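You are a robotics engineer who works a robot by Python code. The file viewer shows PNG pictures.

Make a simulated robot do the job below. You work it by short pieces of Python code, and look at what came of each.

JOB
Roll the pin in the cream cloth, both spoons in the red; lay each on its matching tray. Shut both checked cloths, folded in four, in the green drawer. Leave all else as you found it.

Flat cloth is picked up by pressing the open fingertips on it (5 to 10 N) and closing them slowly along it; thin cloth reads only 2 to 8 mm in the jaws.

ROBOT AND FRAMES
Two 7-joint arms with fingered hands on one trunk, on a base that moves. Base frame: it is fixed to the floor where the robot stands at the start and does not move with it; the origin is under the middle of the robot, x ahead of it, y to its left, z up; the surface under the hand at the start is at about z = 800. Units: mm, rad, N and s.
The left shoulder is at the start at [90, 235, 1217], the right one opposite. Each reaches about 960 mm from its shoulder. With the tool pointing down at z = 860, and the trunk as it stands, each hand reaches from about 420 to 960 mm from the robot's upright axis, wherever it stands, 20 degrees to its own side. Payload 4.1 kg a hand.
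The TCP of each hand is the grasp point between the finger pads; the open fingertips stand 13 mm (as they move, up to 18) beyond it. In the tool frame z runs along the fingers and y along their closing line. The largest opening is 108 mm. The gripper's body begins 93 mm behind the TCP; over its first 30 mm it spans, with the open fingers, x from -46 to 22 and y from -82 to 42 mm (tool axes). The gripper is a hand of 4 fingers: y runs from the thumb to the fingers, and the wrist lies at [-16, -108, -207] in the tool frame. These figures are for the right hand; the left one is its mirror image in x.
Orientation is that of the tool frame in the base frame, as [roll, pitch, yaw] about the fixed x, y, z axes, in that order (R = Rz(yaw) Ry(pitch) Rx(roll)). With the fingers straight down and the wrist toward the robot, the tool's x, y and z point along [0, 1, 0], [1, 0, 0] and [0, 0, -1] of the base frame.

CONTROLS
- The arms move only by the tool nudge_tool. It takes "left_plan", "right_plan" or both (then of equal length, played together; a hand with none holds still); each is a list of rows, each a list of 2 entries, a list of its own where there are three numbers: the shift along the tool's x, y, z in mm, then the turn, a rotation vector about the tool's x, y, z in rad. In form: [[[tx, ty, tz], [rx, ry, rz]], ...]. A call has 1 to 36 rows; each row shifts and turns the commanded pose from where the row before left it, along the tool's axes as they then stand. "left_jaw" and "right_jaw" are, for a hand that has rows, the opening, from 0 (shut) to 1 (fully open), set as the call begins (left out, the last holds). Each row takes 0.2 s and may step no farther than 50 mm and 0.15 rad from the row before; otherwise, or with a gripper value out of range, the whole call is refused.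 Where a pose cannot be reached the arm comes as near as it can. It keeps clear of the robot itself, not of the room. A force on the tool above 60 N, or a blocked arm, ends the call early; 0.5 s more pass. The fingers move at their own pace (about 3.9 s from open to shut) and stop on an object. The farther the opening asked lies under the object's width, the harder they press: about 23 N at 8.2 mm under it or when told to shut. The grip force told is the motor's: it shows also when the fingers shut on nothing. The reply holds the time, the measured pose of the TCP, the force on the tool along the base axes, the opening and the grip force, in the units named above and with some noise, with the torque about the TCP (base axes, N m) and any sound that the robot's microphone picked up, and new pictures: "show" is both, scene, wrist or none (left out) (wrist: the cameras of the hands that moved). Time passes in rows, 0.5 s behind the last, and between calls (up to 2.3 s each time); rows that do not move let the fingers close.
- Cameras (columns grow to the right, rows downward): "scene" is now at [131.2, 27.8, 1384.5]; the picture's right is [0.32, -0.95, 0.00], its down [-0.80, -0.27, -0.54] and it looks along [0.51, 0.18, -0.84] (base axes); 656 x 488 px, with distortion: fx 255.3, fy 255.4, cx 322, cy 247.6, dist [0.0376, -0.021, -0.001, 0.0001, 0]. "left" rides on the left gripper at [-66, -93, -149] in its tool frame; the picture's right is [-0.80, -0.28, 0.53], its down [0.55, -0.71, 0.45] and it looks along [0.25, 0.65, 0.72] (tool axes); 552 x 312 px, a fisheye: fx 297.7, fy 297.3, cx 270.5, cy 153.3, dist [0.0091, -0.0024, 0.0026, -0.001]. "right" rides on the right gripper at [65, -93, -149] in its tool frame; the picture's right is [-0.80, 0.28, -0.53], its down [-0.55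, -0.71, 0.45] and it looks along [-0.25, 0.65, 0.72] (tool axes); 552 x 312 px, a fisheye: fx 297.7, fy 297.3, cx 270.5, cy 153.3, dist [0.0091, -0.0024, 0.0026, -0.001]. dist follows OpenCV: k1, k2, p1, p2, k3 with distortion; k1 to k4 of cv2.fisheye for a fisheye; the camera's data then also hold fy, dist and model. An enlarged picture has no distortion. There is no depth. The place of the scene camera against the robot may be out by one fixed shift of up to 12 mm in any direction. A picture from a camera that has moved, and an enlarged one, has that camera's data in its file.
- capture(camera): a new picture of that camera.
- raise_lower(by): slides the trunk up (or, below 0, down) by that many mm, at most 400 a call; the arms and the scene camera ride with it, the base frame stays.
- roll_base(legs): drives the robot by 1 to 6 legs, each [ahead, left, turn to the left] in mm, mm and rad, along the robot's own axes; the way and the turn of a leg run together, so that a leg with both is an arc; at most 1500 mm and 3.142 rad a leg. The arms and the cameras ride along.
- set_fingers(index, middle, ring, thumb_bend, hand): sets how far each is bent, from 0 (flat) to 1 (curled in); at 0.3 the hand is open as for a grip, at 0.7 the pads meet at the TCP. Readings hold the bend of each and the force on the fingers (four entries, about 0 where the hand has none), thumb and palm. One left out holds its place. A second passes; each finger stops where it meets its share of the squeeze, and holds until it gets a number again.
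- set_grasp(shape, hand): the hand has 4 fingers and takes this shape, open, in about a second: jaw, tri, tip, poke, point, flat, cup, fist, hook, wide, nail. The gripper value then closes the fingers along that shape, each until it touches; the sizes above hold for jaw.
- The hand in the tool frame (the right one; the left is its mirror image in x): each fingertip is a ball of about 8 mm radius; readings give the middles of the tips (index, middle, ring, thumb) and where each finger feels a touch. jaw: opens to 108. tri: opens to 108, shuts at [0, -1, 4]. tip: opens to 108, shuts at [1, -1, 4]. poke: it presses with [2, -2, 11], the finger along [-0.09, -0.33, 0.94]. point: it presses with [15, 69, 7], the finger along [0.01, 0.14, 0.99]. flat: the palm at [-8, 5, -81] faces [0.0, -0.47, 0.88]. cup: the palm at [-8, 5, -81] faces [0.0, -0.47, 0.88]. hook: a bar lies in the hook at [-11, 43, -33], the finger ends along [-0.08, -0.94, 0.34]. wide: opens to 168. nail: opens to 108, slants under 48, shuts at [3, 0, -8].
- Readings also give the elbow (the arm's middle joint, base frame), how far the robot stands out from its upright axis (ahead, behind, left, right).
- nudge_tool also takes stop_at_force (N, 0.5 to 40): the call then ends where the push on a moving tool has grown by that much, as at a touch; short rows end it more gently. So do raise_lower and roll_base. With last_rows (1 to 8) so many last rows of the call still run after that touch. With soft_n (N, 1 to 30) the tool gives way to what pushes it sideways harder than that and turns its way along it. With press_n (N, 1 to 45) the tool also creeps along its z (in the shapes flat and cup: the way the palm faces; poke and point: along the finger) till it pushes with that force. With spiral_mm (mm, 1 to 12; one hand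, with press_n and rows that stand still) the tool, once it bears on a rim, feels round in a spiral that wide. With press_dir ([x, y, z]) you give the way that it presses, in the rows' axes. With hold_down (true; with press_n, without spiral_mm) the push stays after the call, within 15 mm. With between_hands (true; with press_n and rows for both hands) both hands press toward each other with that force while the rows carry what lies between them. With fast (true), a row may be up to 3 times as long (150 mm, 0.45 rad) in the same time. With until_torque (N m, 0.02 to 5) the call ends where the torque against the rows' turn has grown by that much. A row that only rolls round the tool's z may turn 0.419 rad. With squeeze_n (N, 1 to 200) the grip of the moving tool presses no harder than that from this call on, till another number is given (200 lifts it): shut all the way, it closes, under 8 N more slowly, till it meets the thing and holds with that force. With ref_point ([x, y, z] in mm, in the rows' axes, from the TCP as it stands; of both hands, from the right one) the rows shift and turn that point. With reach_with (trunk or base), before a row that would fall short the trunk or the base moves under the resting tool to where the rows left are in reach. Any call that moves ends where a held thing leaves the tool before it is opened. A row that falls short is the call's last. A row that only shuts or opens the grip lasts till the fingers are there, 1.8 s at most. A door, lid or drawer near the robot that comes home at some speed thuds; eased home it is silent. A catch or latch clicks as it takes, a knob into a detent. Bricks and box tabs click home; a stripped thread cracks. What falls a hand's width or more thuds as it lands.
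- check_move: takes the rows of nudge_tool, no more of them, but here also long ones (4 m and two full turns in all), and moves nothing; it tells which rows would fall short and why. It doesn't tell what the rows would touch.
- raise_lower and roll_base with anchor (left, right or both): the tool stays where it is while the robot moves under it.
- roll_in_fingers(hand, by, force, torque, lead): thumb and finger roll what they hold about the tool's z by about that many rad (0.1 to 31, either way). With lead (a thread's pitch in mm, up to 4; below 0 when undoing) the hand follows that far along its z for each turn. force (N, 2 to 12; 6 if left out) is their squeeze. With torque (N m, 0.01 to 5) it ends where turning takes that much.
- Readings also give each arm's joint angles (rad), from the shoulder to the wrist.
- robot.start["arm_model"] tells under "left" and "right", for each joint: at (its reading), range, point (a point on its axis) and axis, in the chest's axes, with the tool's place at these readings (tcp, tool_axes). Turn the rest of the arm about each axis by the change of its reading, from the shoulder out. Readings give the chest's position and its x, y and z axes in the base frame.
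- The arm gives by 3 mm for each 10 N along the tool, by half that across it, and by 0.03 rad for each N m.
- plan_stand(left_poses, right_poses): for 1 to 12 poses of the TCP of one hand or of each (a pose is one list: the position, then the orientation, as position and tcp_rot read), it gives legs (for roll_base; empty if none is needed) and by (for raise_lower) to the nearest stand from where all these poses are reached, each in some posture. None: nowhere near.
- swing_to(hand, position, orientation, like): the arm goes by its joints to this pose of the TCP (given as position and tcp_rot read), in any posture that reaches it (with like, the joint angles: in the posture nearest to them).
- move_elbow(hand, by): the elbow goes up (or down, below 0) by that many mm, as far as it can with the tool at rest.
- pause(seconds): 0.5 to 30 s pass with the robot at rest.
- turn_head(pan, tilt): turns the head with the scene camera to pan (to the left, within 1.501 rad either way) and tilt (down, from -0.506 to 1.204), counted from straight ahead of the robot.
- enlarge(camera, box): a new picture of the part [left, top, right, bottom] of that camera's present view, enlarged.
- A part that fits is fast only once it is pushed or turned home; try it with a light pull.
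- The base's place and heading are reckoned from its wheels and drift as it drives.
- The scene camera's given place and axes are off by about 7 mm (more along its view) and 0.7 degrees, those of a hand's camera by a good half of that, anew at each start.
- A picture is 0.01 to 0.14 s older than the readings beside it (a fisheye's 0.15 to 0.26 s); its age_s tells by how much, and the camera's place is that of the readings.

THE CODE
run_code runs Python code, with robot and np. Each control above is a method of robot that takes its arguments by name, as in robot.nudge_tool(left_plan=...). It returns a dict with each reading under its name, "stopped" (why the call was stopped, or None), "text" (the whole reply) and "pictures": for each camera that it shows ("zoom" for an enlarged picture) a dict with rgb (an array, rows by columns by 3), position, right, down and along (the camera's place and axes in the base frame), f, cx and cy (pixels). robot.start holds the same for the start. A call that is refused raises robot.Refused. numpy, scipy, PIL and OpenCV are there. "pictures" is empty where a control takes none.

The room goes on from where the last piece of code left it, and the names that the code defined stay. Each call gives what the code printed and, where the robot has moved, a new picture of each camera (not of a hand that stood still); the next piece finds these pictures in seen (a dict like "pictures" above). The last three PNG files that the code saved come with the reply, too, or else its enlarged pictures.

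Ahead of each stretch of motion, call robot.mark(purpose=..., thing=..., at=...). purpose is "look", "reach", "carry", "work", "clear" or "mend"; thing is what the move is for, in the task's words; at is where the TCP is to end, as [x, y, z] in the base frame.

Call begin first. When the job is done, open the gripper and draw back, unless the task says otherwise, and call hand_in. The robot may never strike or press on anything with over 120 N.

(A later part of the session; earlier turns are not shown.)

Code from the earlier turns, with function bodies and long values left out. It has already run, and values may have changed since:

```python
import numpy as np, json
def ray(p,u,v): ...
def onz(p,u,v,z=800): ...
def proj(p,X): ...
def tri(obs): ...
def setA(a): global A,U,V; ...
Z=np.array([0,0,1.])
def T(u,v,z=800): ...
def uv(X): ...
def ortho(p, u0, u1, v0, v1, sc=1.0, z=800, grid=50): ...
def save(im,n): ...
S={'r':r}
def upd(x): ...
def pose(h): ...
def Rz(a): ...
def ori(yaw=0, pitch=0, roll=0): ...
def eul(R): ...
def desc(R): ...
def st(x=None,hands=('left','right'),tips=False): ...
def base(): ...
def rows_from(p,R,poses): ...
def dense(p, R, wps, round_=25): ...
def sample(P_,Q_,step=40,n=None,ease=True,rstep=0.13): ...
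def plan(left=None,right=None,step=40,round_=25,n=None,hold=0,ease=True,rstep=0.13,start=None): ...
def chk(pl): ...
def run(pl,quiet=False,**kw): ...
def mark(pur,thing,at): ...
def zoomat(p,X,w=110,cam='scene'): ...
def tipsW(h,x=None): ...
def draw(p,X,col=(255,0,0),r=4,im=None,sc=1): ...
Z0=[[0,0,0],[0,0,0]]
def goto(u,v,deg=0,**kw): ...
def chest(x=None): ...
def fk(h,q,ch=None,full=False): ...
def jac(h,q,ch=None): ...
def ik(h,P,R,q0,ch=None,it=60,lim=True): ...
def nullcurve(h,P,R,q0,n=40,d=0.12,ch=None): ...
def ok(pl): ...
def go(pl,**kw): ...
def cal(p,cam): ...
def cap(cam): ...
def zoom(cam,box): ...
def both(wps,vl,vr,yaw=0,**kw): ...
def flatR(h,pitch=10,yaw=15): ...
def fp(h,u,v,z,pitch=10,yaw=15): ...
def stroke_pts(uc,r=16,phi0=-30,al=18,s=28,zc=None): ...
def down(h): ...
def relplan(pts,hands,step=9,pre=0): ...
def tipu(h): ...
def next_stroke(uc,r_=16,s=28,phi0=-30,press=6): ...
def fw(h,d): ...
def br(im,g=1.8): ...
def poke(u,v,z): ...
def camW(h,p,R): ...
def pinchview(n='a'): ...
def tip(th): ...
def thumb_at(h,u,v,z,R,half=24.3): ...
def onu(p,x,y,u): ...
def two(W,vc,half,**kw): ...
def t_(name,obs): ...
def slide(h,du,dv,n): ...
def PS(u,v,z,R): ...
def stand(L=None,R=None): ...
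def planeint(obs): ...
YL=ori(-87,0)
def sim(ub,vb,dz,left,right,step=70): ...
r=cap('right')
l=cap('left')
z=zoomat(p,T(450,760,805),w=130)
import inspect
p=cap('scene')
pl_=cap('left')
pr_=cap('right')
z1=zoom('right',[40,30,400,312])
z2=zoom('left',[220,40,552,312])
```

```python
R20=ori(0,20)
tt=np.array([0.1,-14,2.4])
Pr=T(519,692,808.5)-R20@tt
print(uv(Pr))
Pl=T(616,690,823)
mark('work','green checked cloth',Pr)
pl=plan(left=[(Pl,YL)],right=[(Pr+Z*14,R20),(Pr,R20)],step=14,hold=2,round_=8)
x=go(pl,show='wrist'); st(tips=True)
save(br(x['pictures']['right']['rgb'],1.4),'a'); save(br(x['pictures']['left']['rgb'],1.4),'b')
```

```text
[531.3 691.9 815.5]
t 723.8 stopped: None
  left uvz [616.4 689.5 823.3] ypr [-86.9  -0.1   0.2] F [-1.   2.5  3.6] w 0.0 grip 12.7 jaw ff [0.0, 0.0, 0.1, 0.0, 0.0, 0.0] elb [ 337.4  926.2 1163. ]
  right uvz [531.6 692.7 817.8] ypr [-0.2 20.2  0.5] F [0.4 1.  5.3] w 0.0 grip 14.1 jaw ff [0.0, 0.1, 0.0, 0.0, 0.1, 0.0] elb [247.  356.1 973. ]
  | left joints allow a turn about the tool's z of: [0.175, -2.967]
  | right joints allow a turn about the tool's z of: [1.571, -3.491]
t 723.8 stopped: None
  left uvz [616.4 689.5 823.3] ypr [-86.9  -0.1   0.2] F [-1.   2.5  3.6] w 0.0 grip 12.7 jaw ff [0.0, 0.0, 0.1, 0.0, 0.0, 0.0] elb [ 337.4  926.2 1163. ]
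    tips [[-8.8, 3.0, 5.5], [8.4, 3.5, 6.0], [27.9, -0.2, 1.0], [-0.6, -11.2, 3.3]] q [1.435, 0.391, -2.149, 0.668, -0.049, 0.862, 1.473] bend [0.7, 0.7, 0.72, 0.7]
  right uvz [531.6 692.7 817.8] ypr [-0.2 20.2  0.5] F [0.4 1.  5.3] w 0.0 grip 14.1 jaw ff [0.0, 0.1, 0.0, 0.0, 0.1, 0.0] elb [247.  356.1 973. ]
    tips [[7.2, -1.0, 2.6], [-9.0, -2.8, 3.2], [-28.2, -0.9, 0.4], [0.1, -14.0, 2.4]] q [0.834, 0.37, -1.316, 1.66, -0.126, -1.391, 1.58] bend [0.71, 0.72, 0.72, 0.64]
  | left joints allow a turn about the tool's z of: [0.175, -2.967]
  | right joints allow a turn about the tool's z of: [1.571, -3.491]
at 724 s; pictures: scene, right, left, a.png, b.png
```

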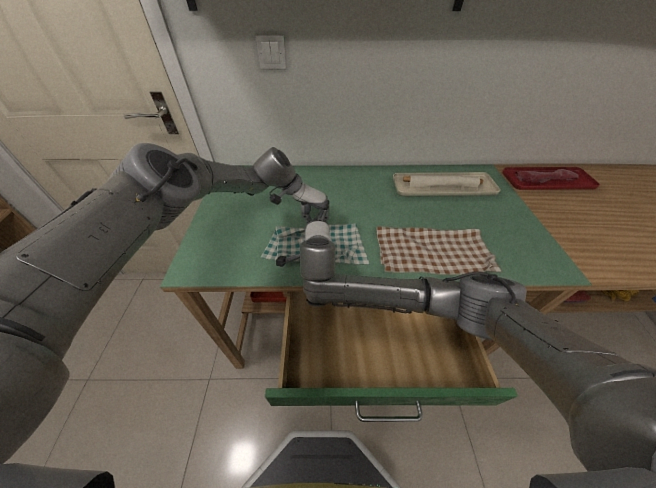

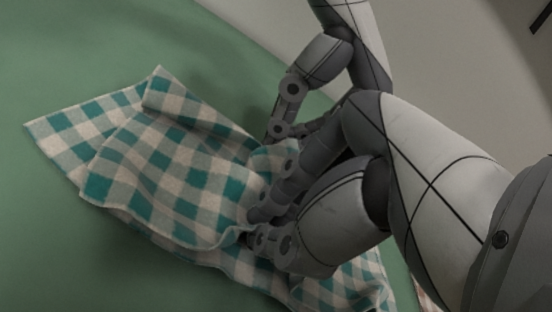

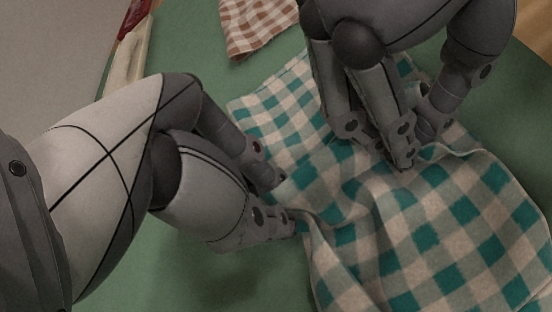

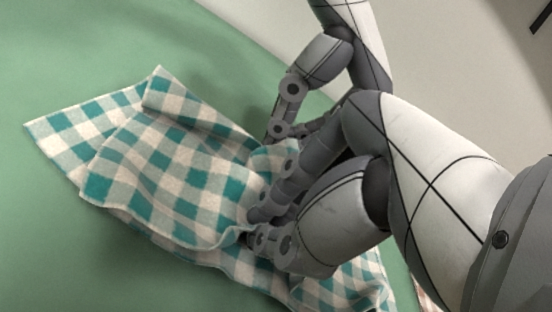

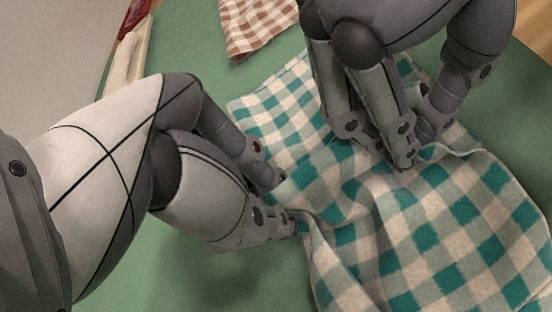

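```python
mark('work','green checked cloth',T(421,692,816))
wts=np.array([.06,.12,.16,.16,.16,.16,.12,.06])
rl=[fw('left',-110*w) for w in wts]+[[[0,0,0],[0,0,0]]]
rr=[fw('right',-110*w) for w in wts]+[[[0,0,0],[0,0,0]]]
x=go({'left_plan':rl,'right_plan':rr},show='wrist'); st(tips=True)
z1=zoom('right',[40,60,400,312]); save(br(z1['rgb'],1.4),'a')
save(br(ortho(cap('right'),330,630,480,900,sc=2.0,z=803),1.4),'c')
```

```text
t 726.8 stopped: None
  left uvz [506.1 689.9 823.4] ypr [-86.9   0.3  -0.2] F [-0.5  1.   1.5] w 0.0 grip 13.0 jaw ff [0.0, 0.1, 0.0, 0.0, 0.0, 0.0] elb [ 327.3 1007.4 1222. ]
  right uvz [422.7 693.  817.5] ypr [-0.3 20.2  0.6] F [3.8 0.2 4. ] w 0.0 grip 14.0 jaw ff [0.1, 0.0, 0.0, 0.1, 0.1, 0.1] elb [211.3 342.8 939. ]
  | left joints allow a turn about the tool's z of: [1.571, -3.665]
  | right joints allow a turn about the tool's z of: [0.873, -3.491]
t 726.8 stopped: None
  left uvz [506.1 689.9 823.4] ypr [-86.9   0.3  -0.2] F [-0.5  1.   1.5] w 0.0 grip 13.0 jaw ff [0.0, 0.1, 0.0, 0.0, 0.0, 0.0] elb [ 327.3 1007.4 1222. ]
    tips [[-8.8, 3.0, 5.5], [8.4, 3.5, 6.0], [27.9, -0.2, 1.0], [-0.6, -11.2, 3.3]] q [1.513, 0.642, -2.112, 1.339, -0.208, 0.457, 1.567] bend [0.7, 0.7, 0.72, 0.7]
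  right uvz [422.7 693.  817.5] ypr [-0.3 20.2  0.6] F [3.8 0.2 4. ] w 0.0 grip 14.0 jaw ff [0.1, 0.0, 0.0, 0.1, 0.1, 0.1] elb [211.3 342.8 939. ]
    tips [[7.3, 0.3, 3.6], [-9.0, -2.8, 3.2], [-28.2, -0.9, 0.4], [0.1, -14.0, 2.4]] q [0.714, 0.377, -1.401, 1.923, -0.262, -1.63, 1.602] bend [0.71, 0.72, 0.72, 0.64]
  | left joints allow a turn about the tool's z of: [1.571, -3.665]
  | right joints allow a turn about the tool's z of: [0.873, -3.491]
at 727 s; pictures: scene, right, left, a.png, c.png
```

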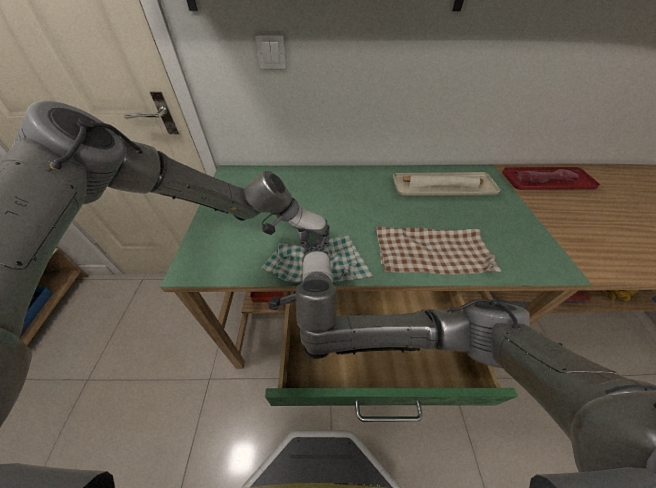

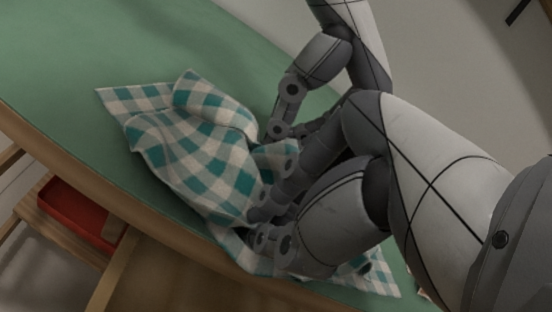

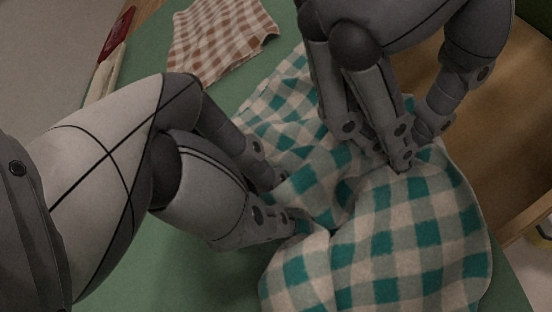

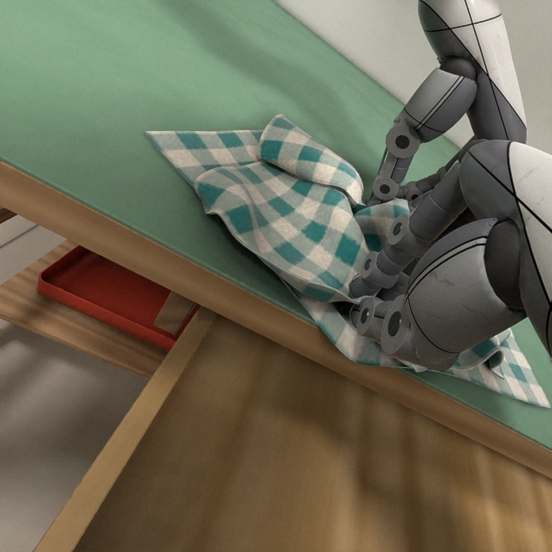

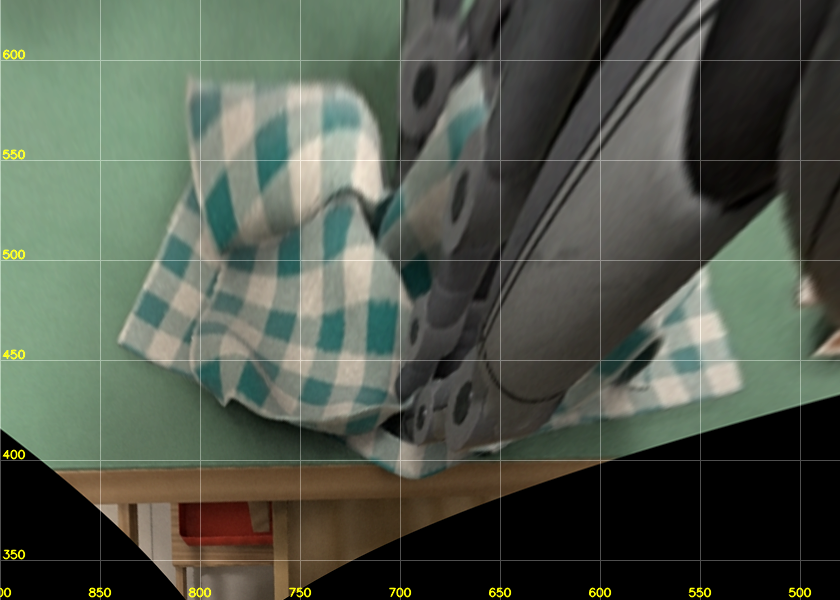

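```python
def wr(h,du=0,dv=0,dz=0): return [(pose(h)[1].T@(U*du+V*dv+Z*dz)).tolist(),[0,0,0]]
mark('work','green checked cloth',T(416,692,816))
rr=[wr('right',2,0,8),wr('right',16,0,1),wr('right',4,0,-5),wr('right',0,0,-4.7),Z0,wr('right',-7),wr('right',-12),wr('right',-9),Z0]
rl=[Z0]*5+[wr('left',-5),wr('left',-9),wr('left',-6),Z0]
x=go({'left_plan':rl,'right_plan':rr},show='wrist'); st(tips=True)
z1=zoom('right',[120,120,400,312]); save(br(z1['rgb'],1.4),'a')
save(br(ortho(cap('right'),330,630,480,900,sc=2.0,z=802),1.4),'c')
```

```text
t 729.1 stopped: None
  left uvz [486.2 689.8 823.1] ypr [-86.9   0.3  -0.2] F [-0.2  1.7  2.5] w 0.0 grip 13.1 jaw ff [0.0, 0.0, 0.0, 0.0, 0.0, 0.0] elb [ 324.8 1015.1 1228. ]
  right uvz [416.1 692.9 817. ] ypr [-0.2 20.2  0.5] F [3.6 0.8 3.1] w 0.0 grip 14.6 jaw ff [0.0, 0.0, 0.0, 0.1, 0.0, 0.0] elb [206.8 343.  935. ]
  | left joints allow a turn about the tool's z of: [6.283, -3.491]
  | right joints allow a turn about the tool's z of: [0.873, -2.443]
t 729.1 stopped: None
  left uvz [486.2 689.8 823.1] ypr [-86.9   0.3  -0.2] F [-0.2  1.7  2.5] w 0.0 grip 13.1 jaw ff [0.0, 0.0, 0.0, 0.0, 0.0, 0.0] elb [ 324.8 1015.1 1228. ]
    tips [[-8.8, 3.0, 5.5], [8.4, 3.5, 6.0], [27.9, -0.2, 1.0], [-0.6, -11.2, 3.3]] q [1.52, 0.668, -2.119, 1.422, -0.229, 0.398, 1.585] bend [0.7, 0.7, 0.72, 0.7]
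  right uvz [416.1 692.9 817. ] ypr [-0.2 20.2  0.5] F [3.6 0.8 3.1] w 0.0 grip 14.6 jaw ff [0.0, 0.0, 0.0, 0.1, 0.0, 0.0] elb [206.8 343.  935. ]
    tips [[7.6, -0.4, 3.5], [-10.5, -1.8, 3.0], [-27.7, 1.0, 0.2], [-0.5, -13.0, 2.1]] q [0.7, 0.374, -1.401, 1.936, -0.274, -1.642, 1.593] bend [0.71, 0.72, 0.72, 0.64]
  | left joints allow a turn about the tool's z of: [6.283, -3.491]
  | right joints allow a turn about the tool's z of: [0.873, -2.443]
at 729 s; pictures: scene, right, left, a.png, c.png
```

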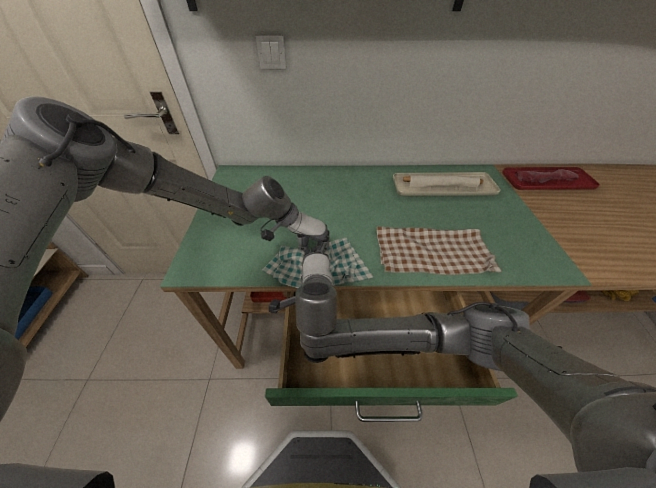

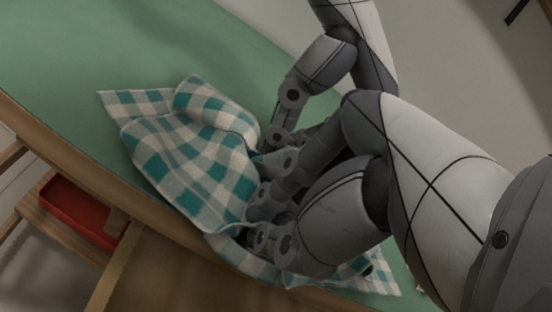

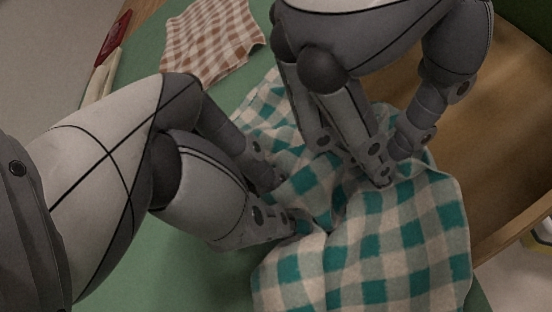

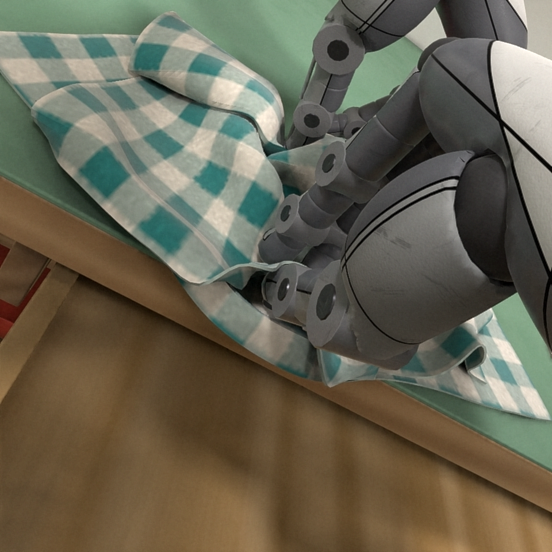

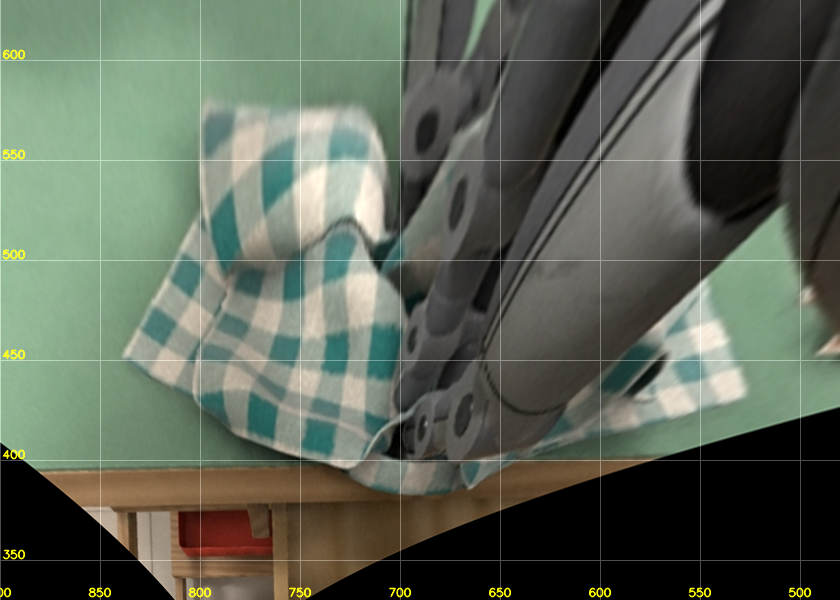

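```python
z1=zoom('right',[190,200,320,300]); save(br(z1['rgb'],1.6),'a')
z2=zoom('left',[360,100,490,220]); save(br(z2['rgb'],1.6),'b')
print(uv(z1['position']), uv(z2['position']))
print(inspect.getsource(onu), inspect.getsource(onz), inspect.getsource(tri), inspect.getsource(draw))
```

```text
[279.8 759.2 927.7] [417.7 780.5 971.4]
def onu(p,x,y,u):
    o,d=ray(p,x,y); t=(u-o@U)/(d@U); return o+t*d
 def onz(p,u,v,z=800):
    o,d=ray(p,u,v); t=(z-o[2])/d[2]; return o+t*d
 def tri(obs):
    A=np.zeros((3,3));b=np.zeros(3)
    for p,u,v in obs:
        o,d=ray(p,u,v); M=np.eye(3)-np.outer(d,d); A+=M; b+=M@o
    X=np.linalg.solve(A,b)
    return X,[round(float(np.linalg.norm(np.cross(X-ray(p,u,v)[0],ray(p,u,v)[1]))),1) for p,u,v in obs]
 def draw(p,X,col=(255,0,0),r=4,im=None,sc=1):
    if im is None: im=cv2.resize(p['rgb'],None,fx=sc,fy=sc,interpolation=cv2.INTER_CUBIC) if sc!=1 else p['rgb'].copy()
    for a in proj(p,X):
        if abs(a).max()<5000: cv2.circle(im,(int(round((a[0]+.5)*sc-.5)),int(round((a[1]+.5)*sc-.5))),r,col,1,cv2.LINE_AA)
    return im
at 729 s; pictures: a.png, b.png
```

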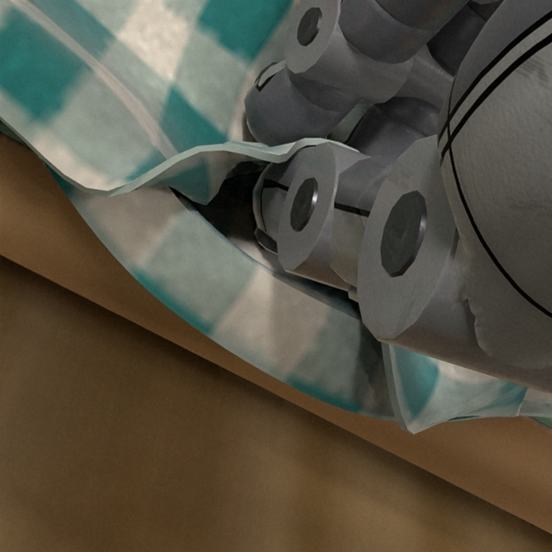

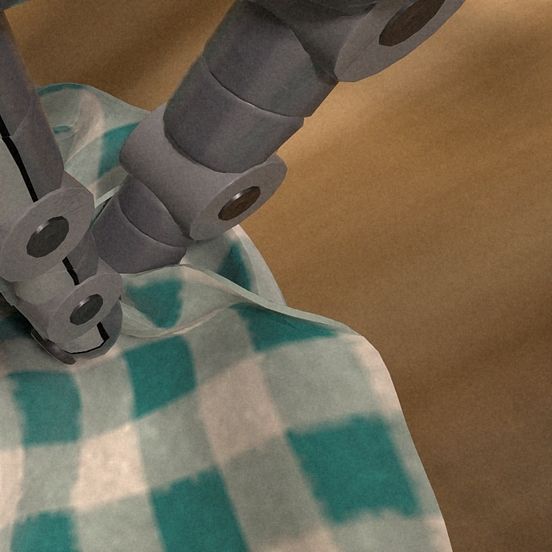

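```python
for px in [(245,232),(262,255),(285,303),(235,235),(250,280)]:
    print('L',px,[uv(onz(z2,*px,z)) for z in (810,800,790)])
for px in [(130,275),(215,337),(290,382),(370,414),(200,215),(270,268),(350,315)]:
    print('R',px,[uv(onu(z1,*px,u)) for u in (395,388,381)])
print('face bottom',[uv(onz(z1,*px,766)) for px in [(100,308),(400,457)]])
P,R=pose('right'); print([uv(P+R@np.array(t)) for t in S['r']['right_fingertips']])
```

```text
L (245, 232) [array([386.7, 699.2, 810. ]), array([384.8, 694.1, 800. ]), array([382.9, 689.1, 790. ])]
L (262, 255) [array([387. , 704.5, 810. ]), array([385.1, 699.8, 800. ]), array([383.2, 695. , 790. ])]
L (285, 303) [array([389. , 713.9, 810. ]), array([387.2, 709.7, 800. ]), array([385.4, 705.6, 790. ])]
L (235, 235) [array([388.3, 698.8, 810. ]), array([386.5, 693.7, 800. ]), array([384.6, 688.7, 790. ])]
L (250, 280) [array([391. , 707.5, 810. ]), array([389.3, 703. , 800. ]), array([387.7, 698.5, 790. ])]
R (130, 275) [array([395. , 710.4, 791.2]), array([388. , 713.4, 799.5]), array([381. , 716.3, 807.8])]
R (215, 337) [array([395. , 692.9, 788.1]), array([388. , 696.9, 796.6]), array([381. , 701. , 805.1])]
R (290, 382) [array([395. , 677.9, 787.2]), array([388. , 682.8, 795.7]), array([381. , 687.8, 804.3])]
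R (370, 414) [array([395. , 663.6, 789.5]), array([388. , 669.4, 797.9]), array([381. , 675.2, 806.3])]
R (200, 215) [array([395. , 709.2, 809.1]), array([388. , 712.2, 816.3]), array([381. , 715.3, 823.5])]
R (270, 268) [array([395. , 695.3, 806.8]), array([388. , 699.1, 814.1]), array([381. , 703. , 821.5])]
R (350, 315) [array([395. , 680.2, 806.4]), array([388. , 685. , 813.8]), array([381. , 689.8, 821.2])]
face bottom [array([407.3, 704.8, 766. ]), array([409.2, 640. , 766. ])]
[array([417. , 700.5, 813.6]), array([415.5, 682.4, 813.5]), array([417.1, 665.2, 816.9]), array([404.7, 692.5, 810.5])]
at 729 s; pictures: none, as the robot has not moved
```

```python
mark('work','green checked cloth',T(405,692,815))
rr=[wr('right',-5,0,0),wr('right',-6,0,-2.5),Z0,Z0]
rl=[wr('left',-4),wr('left',-4),Z0,Z0]
x=go({'left_plan':rl,'right_plan':rr}); 
def tips(h):
    P,R=pose(h); return [uv(P+R@np.array(t)) for t in S['r'][h+'_fingertips']]
print(tips('right'))
z1=zoom('right',[170,190,330,310]); save(br(z1['rgb'],1.6),'a')
P,R=pose('right'); c=P+R@np.array([0,-1,3.2])
for pit in (45,55,60):
    Rn=ori(0,pit); Pn=c-U*4-Rn@np.array([0,-1,3.2])
    print(pit,robot.check_move(**plan(right=[(Pn,Rn)]))['text'][:300])
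```

```text
t 730.4 stopped: None
  left uvz [478.2 690.3 823.5] ypr [-86.9   0.3  -0.2] F [0.  0.7 1.5] w 0.0 grip 12.7 jaw ff [0.1, 0.0, 0.0, 0.0, 0.0, 0.1] elb [ 323.1 1018.7 1231. ]
  right uvz [405.6 693.4 816. ] ypr [-0.3 20.2  0.6] F [3.6 0.1 5.3] w 0.0 grip 14.1 jaw ff [0.0, 0.0, 0.0, 0.0, 0.0, 0.0] elb [204.6 343.  934. ]
  | left joints allow a turn about the tool's z of: [6.283, -2.967]
  | right joints allow a turn about the tool's z of: [0.873, -3.142]
[array([407.8, 701.3, 812.1]), array([406.4, 683.2, 811.9]), array([406.6, 665.7, 815.9]), array([394.5, 694.8, 810.1])]
45 every row is in reach
right fingertips at the last pose, as now bent (base frame): [[661.0, 465.0, 810.0], [652.0, 450.0, 809.0], [643.0, 434.0, 813.0], [648.0, 464.0, 802.0]]
55 every row is in reach
right fingertips at the last pose, as now bent (base frame): [[660.0, 466.0, 810.0], [652.0, 450.0, 809.0], [642.0, 434.0, 813.0], [649.0, 463.0, 801.0]]
60 every row is in reach
right fingertips at the last pose, as now bent (base frame): [[660.0, 466.0, 811.0], [652.0, 450.0, 809.0], [642.0, 435.0, 813.0], [650.0, 463.0, 800.0]]
at 730 s; pictures: scene, right, left, a.png
```

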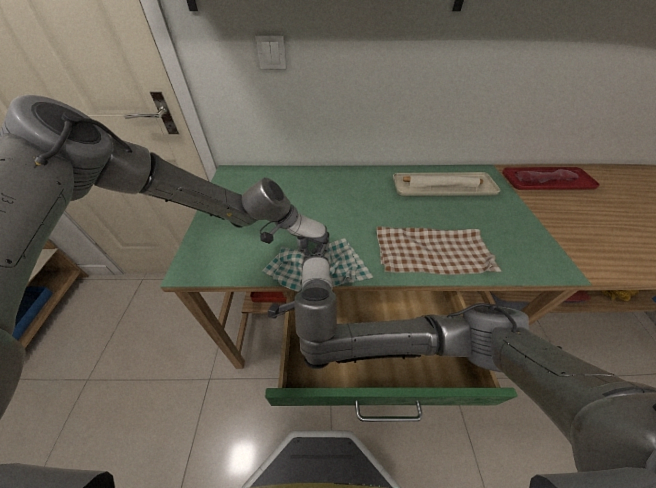

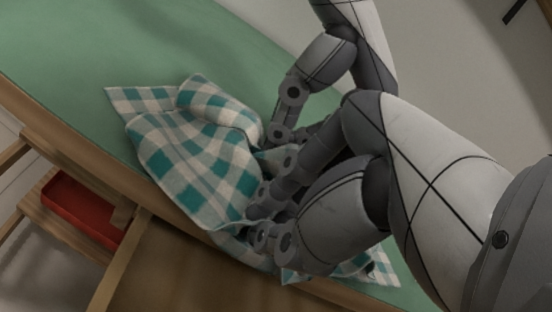

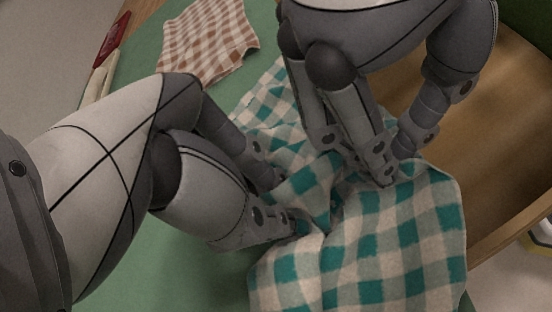

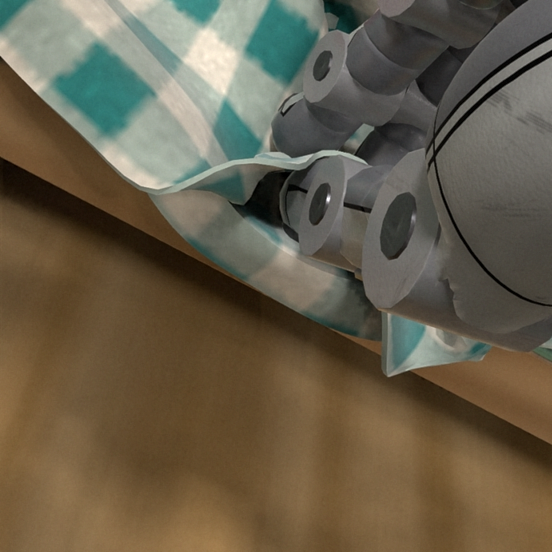

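```python
x=upd(robot.set_fingers(thumb_bend=0.42,hand='right')); st(hands=['right'],tips=True); print(tips('right'))
z1=zoom('right',[170,190,330,310]); save(br(z1['rgb'],1.6),'a')
z2=zoom('left',[360,100,490,220]); save(br(z2['rgb'],1.6),'b')
```

```text
t 731.7 stopped: None
  right uvz [404.5 692.8 813.3] ypr [-0.2 20.   0.5] F [1.  0.6 1.7] w 24.1 grip 0.0 fingers ff [0.1, 0.0, 0.0, 0.1, 0.0, 0.1] elb [204.1 341.7 933. ]
    tips [[4.8, -11.0, -0.8], [-11.7, -5.7, 1.6], [-27.7, 1.0, 0.2], [-4.9, -47.5, 2.5]] q [0.693, 0.374, -1.426, 1.951, -0.286, -1.662, 1.609] bend [0.75, 0.73, 0.72, 0.47]
[array([393.9, 697.6, 810.3]), array([399.7, 681.1, 809.8]), array([405.5, 665.1, 813.2]), array([360.7, 688.1, 794.6])]
at 732 s; pictures: scene, right, a.png, b.png
```

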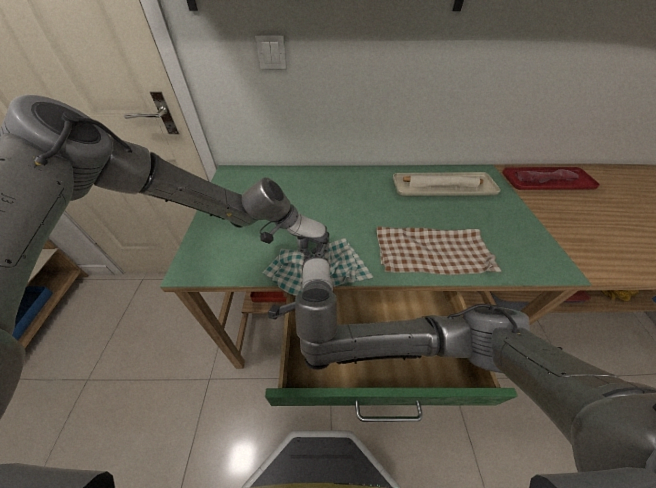

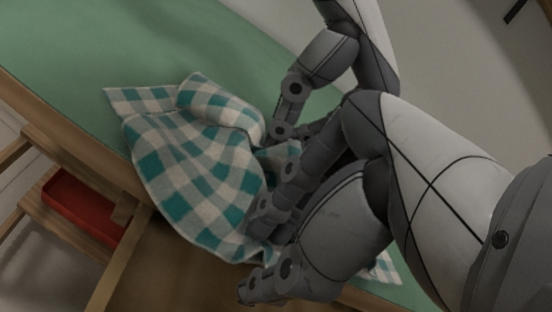

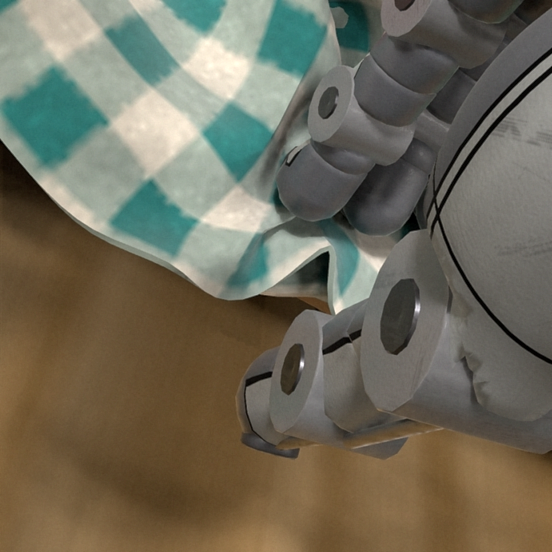

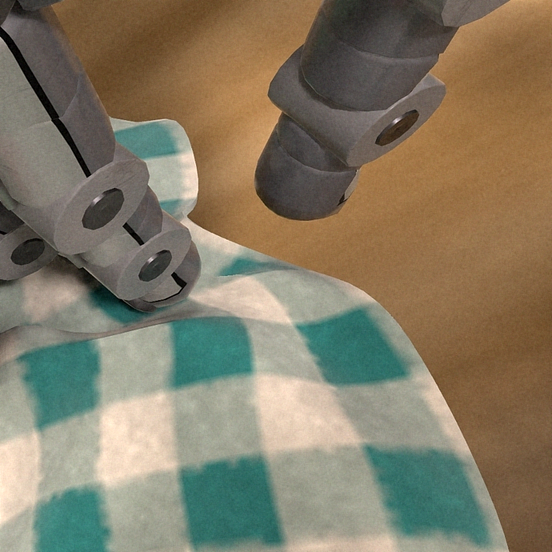

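```python
for px in [(195,218),(240,246),(300,268),(380,305),(195,150)]:
    print('L',px,[uv(onz(z2,*px,z)) for z in (810,800,790)])
for px in [(225,298),(270,288),(325,250),(330,305),(275,296),(322,300),(150,262)]:
    print('R',px,[uv(onu(z1,*px,u)) for u in (398,390,383,376)])
z1=zoom('right',[210,220,300,290]); save(br(z1['rgb'],1.8),'a')
print(S['r']['text'][-900:])
```

```text
L (195, 218) [array([383.7, 692.5, 810. ]), array([382.1, 687.1, 800. ]), array([380.4, 681.6, 790. ])]
L (240, 246) [array([380.8, 701.5, 810. ]), array([379. , 696.6, 800. ]), array([377.2, 691.7, 790. ])]
L (300, 268) [array([375.7, 710.1, 810. ]), array([373.6, 705.7, 800. ]), array([371.5, 701.3, 790. ])]
L (380, 305) [array([370.4, 721.5, 810. ]), array([367.9, 717.8, 800. ]), array([365.5, 714.1, 790. ])]
L (195, 150) [array([376.2, 679.9, 810. ]), array([374.1, 673.6, 800. ]), array([372.1, 667.4, 790. ])]
R (225, 298) [array([398. , 691.4, 768.1]), array([390. , 695.6, 777.8]), array([383. , 699.2, 786.2]), array([376. , 702.9, 794.7])]
R (270, 288) [array([398. , 685.7, 777.6]), array([390. , 690.3, 786.6]), array([383. , 694.2, 794.6]), array([376. , 698.2, 802.5])]
R (325, 250) [array([398. , 683.7, 795.2]), array([390. , 688.3, 803.2]), array([383. , 692.4, 810.1]), array([376. , 696.5, 817.1])]
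R (330, 305) [array([398. , 672.8, 781.9]), array([390. , 678.2, 790.7]), array([383. , 682.8, 798.4]), array([376. , 687.5, 806.1])]
R (275, 296) [array([398. , 683.5, 776.2]), array([390. , 688.2, 785.3]), array([383. , 692.2, 793.3]), array([376. , 696.3, 801.3])]
R (322, 300) [array([398. , 675.1, 782.1]), array([390. , 680.3, 790.8]), array([383. , 684.8, 798.5]), array([376. , 689.4, 806.2])]
R (150, 262) [array([398. , 709.9, 766.9]), array([390. , 712.9, 776.6]), array([383. , 715.6, 785.1]), array([376. , 718.2, 793.6])]
-2.122, 1.456, -0.237, 0.377, 1.59]
left_elbow: [722.0, 788.0, 1231.0]
right_position: [658.6, 458.1, 813.3]
right_tcp_rot: [2.792, -0.008, 1.136]
right_wrist_force: [1.2, 0.1, 1.7]
right_mean force: [1.76, -0.15, 2.53]
right_moment: [0.17, 0.01, -0.09]
right_width: 24.1
right_finger_force: 0.0
right_shape: fingers
right_bend: [0.75, 0.73, 0.72, 0.47]
right_finger forces: [0.1, 0.0, 0.0, 0.1, 0.0, 0.1]
right_fingertips: [[4.8, -11.0, -0.8], [-11.7, -5.7, 1.6], [-27.7, 1.0, 0.2], [-4.9, -47.5, 2.5]]
right_joint angles: [0.693, 0.374, -1.426, 1.951, -0.286, -1.662, 1.609]
right_elbow: [329.0, 224.0, 933.0]
trunk travel left (down, up): [-715.0, 225.0]
robot x, y, heading: [163.7, 651.2, -0.432]
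stands out: [670.0, 290.0, 440.0, 380.0]
chest position: [164.9, 653.6, 1208.1]
chest axes: [[0.9092, -0.4164, -0.0042], [0.4164, 0.9092, -0.0004], [0.004, -0.0014, 1.0]]
head pan, tilt: [0.0, 0.85]
at 732 s; pictures: a.png
```

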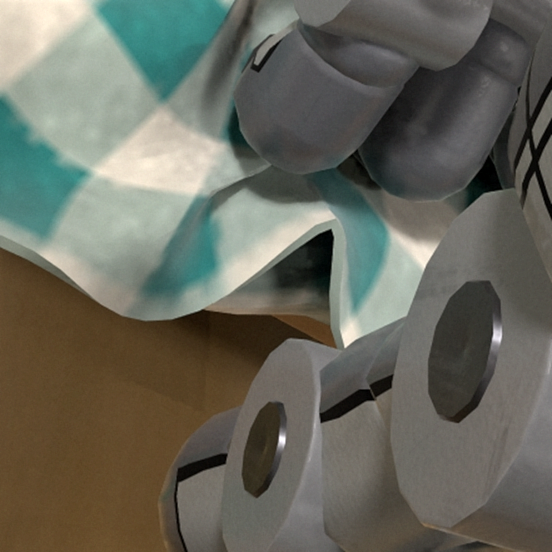

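```python
fb=np.array([0,-8.3,0.4])
W=[]
for pit,uu in ((32,397.5),(44,398.2),(55,399)):
    Rn=ori(0,pit); W.append((T(uu,692.8,810.5)-Rn@fb,Rn))
mark('reach','green checked cloth',W[-1][0])
x=go(plan(right=W,rstep=0.11,hold=2,round_=1),show='wrist'); print(tips('right'))
z1=zoom('right',[170,190,330,310]); save(br(z1['rgb'],1.6),'a')
z2=zoom('left',[360,100,490,220]); save(br(z2['rgb'],1.6),'b')
```

```text
t 733.7 stopped: stopped in row 8 (right hand): the arm was blocked (forearm on something outside); the commanded pose is now the measured one
  right uvz [403.9 695.  820.3] ypr [-0.5 52.8  0.5] F [ 0.1 -0.   1.3] w 23.9 grip 0.0 fingers ff [0.0, 0.0, 0.0, 0.0, 0.0, 0.0] elb [189.1 350.2 918. ]
  | right joints allow a turn about the tool's z of: [1.396, -2.967]
  | the right forearm leant on something, up to 55 N
  | hardest press of base, trunk or arm so far: 49 N
  | stops so far: 1
  | stopped in row 8 (right hand): the arm was blocked (forearm on something outside); the commanded pose is now the measured one
[array([395.7, 700.5, 812.9]), array([401.7, 683.3, 814.7]), array([404.6, 667.3, 820.8]), array([377.2, 690.3, 780.9])]
at 734 s; hardest press of base, trunk or arm so far: 49 N; pictures: scene, right, a.png, b.png
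```

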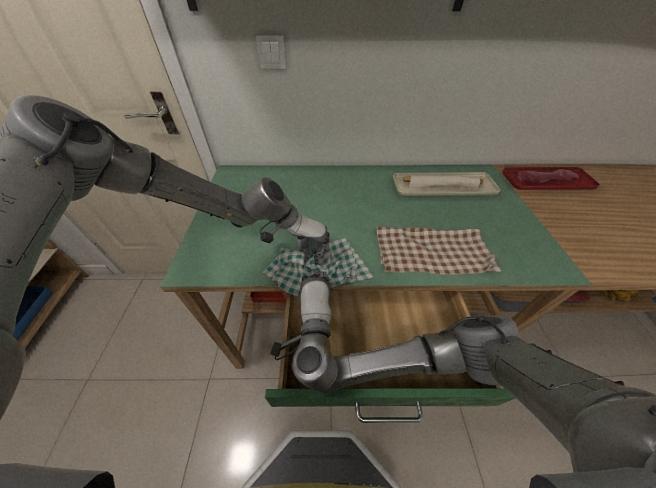

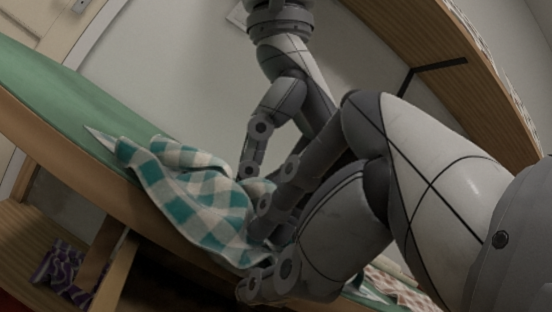

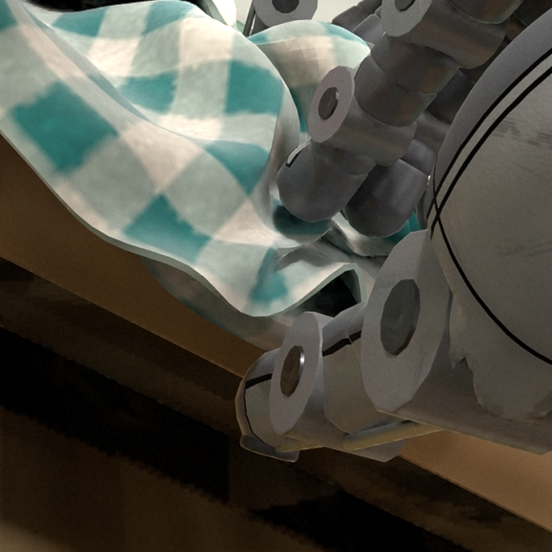

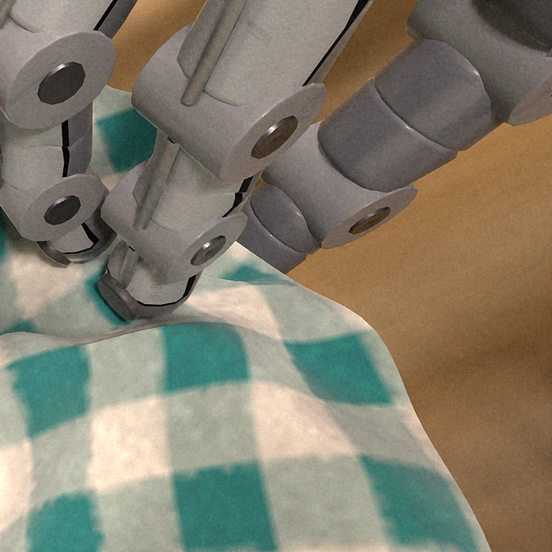

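```python
print(uv(z1['position']))
for px in [(150,272),(185,303),(225,331),(255,345),(250,315),(345,270)]:
    print('R',px,[uv(onu(z1,*px,u)) for u in (398,390,383,376)])
print('face bottom',[uv(onu(z1,*px,401)) for px in [(20,268),(230,372),(450,470)]])
z3=zoom('right',[200,230,290,290]); save(br(z3['rgb'],2.0),'a')
p=cap('scene'); z4=zoom('scene',[250,300,400,430]); save(br(z4['rgb'],1.4),'b')
x=upd(robot.pause(seconds=0.5)) if False else None
print(S['r']['text'][:200])
```

```text
[230.  762.1 839.6]
R (150, 272) [array([398. , 717.5, 783.9]), array([390. , 719.6, 786.5]), array([383. , 721.5, 788.9]), array([376. , 723.3, 791.2])]
R (185, 303) [array([398. , 708.5, 781.9]), array([390. , 711. , 784.7]), array([383. , 713.3, 787.1]), array([376. , 715.5, 789.5])]
R (225, 331) [array([398. , 698.7, 780.8]), array([390. , 701.7, 783.6]), array([383. , 704.4, 786.1]), array([376. , 707. , 788.5])]
R (255, 345) [array([398. , 692. , 781.1]), array([390. , 695.3, 783.9]), array([383. , 698.3, 786.4]), array([376. , 701.2, 788.8])]
R (250, 315) [array([398. , 696.2, 785.6]), array([390. , 699.3, 788.2]), array([383. , 702.1, 790.5]), array([376. , 704.8, 792.7])]
R (345, 270) [array([398. , 684.4, 801.8]), array([390. , 688.1, 803.6]), array([383. , 691.3, 805.2]), array([376. , 694.6, 806.8])]
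face bottom [array([401. , 737.7, 772.6]), array([401. , 692.2, 773.4]), array([401. , 638.6, 776.2])]
time_s: 733.7
left_position: [724.5, 424.5, 823.2]
left_tcp_rot: [3.136, 0.005, -0.38]
left_wrist_force: [-1.9, 2.0, 3.8]
left_moment: [-0.13, -0.25, 0.1]
left_width: 0.0
left_finger_force: 12.4
left_
at 734 s; hardest press of base, trunk or arm so far: 49 N; pictures: a.png, b.png
```

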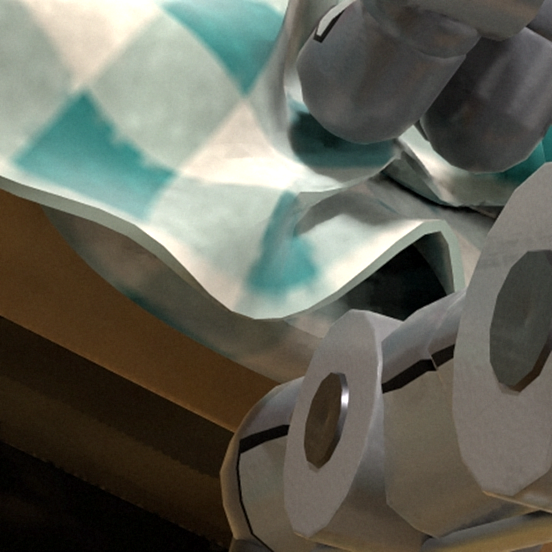

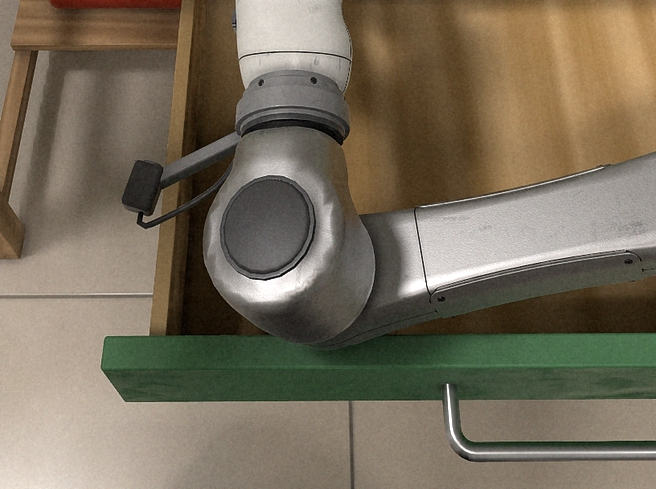

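```python
R40=ori(0,40)
Pn=T(399,692.5,815.5)-R40@fb
mark('mend','green checked cloth',Pn)
x=go(plan(right=[(Pn,R40)],rstep=0.1,hold=1,round_=1)); print(tips('right'))
x=upd(robot.set_fingers(index=0.27,middle=0.27,ring=0.27,hand='right')); st(hands=['right'],tips=True); print(tips('right'),tips('left'))
z1=zoom('right',[170,190,330,310]); save(br(z1['rgb'],1.6),'a')
```

```text
t 736.0 stopped: None
  right uvz [405.5 691.5 820.4] ypr [-0.  39.7 -0.1] F [0.5 0.7 0.8] w 23.9 grip 0.1 fingers ff [0.0, 0.1, 0.0, 0.1, 0.0, 0.1] elb [193.4 341.1 924. ]
  | right joints allow a turn about the tool's z of: [1.222, -2.793]
  | the right forearm leant on something, up to 7 N
  | hardest press of base, trunk or arm so far: 49 N
  | stops so far: 1
[array([395.8, 697. , 815.1]), array([402.2, 679.8, 815.5]), array([406.4, 663.8, 820.9]), array([370.6, 686.6, 788.2])]
t 737.3 stopped: None
  right uvz [405.4 691.5 820.4] ypr [-0.  39.7 -0.1] F [0.5 0.7 0.7] w 48.0 grip 0.1 fingers ff [0.0, 0.0, 0.0, 0.0, 0.0, 0.1] elb [193.4 341.1 924. ]
    tips [[6.9, 14.2, 7.5], [-9.2, 17.9, 7.2], [-26.9, 29.9, 7.0], [-4.5, -47.7, 3.1]] q [0.668, 0.368, -1.571, 1.829, -0.682, -1.656, 1.745] bend [0.59, 0.6, 0.51, 0.44]
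  | hardest press of base, trunk or arm so far: 49 N
  | stops so far: 1
[array([421.2, 698.4, 823.7]), array([423.8, 682.3, 826.3]), array([432.9, 664.6, 834.1]), array([370.7, 687. , 787.6])] [array([469.6, 687.2, 818.4]), array([486.8, 687.6, 817.8]), array([506.1, 692.4, 822.7]), array([477. , 701.8, 820.4])]
at 738 s; hardest press of base, trunk or arm so far: 49 N; pictures: scene, right, a.png
```

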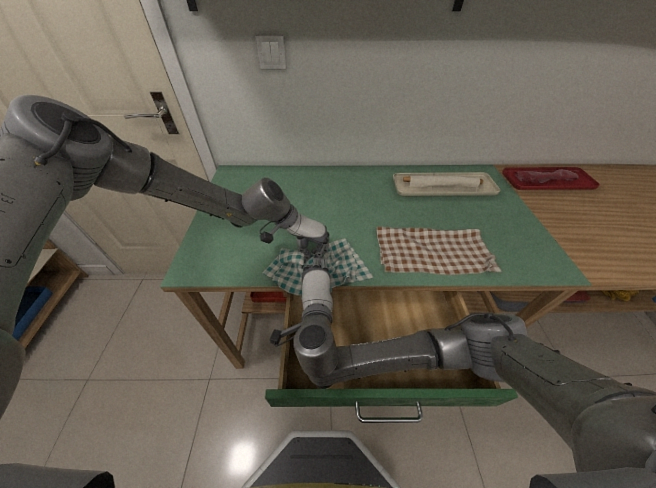

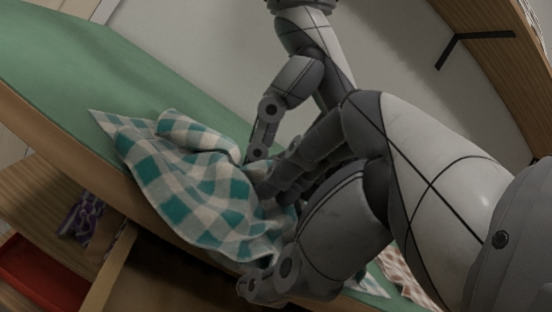

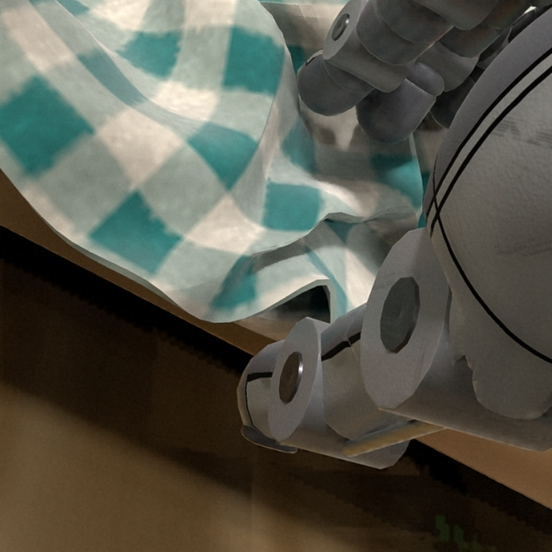

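```python
c=robot.capture(camera='right'); print([k for k in c.keys()]); print(c['text'][:600])
save(br(c['pictures']['right']['rgb'],1.5),'a')
```

```text
['stopped', 'text', 'taken', 'pictures']
taken
at 739 s; hardest press of base, trunk or arm so far: 49 N; pictures: a.png
```

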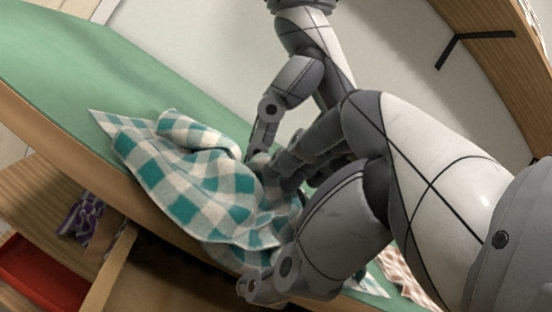

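```python
x=upd(robot.pause(seconds=1.2)); st(tips=True); print(tips('right'),tips('left'))
z1=zoom('right',[170,130,350,310]); save(br(z1['rgb'],1.6),'a')
save(br(cap('left')['rgb'],1.5),'b')
```

```text
t 739.9 stopped: None
  left uvz [478.9 690.3 824.3] ypr [-86.8   0.3  -0.3] F [ 1.2 -0.3  2.5] w 0.0 grip 12.2 jaw ff [0.1, 0.1, 0.0, 0.1, 0.0, 0.0] elb [ 323.1 1018.7 1231. ]
    tips [[-9.0, 1.2, 3.8], [9.5, 2.1, 6.3], [27.9, -0.2, 1.0], [0.5, -12.2, 4.4]] q [1.525, 0.679, -2.122, 1.452, -0.234, 0.38, 1.592] bend [0.7, 0.71, 0.72, 0.7]
  right uvz [404.7 691.9 820.1] ypr [-0.  39.6  0. ] F [-2.   1.3 -0.7] w 76.4 grip 0.0 fingers ff [0.0, 0.0, 0.1, 0.1, 0.0, 0.0] elb [192.  341.6 923. ]
    tips [[7.9, 45.4, 7.9], [-9.1, 61.8, 5.0], [-29.2, 67.5, -1.1], [-5.1, -46.3, 2.9]] q [0.668, 0.368, -1.571, 1.831, -0.682, -1.658, 1.745] bend [0.38, 0.3, 0.27, 0.41]
  | hardest press of base, trunk or arm so far: 49 N
  | stops so far: 1
[array([444.7, 699.8, 843. ]), array([455.5, 682.8, 855.7]), array([456. , 662.7, 864. ]), array([370.9, 686.8, 788.3])] [array([469.9, 688.6, 820.6]), array([488.4, 688.7, 818. ]), array([506.7, 692. , 823.2]), array([478.7, 702.5, 819.8])]
at 741 s; hardest press of base, trunk or arm so far: 49 N; pictures: scene, right, a.png, b.png
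```

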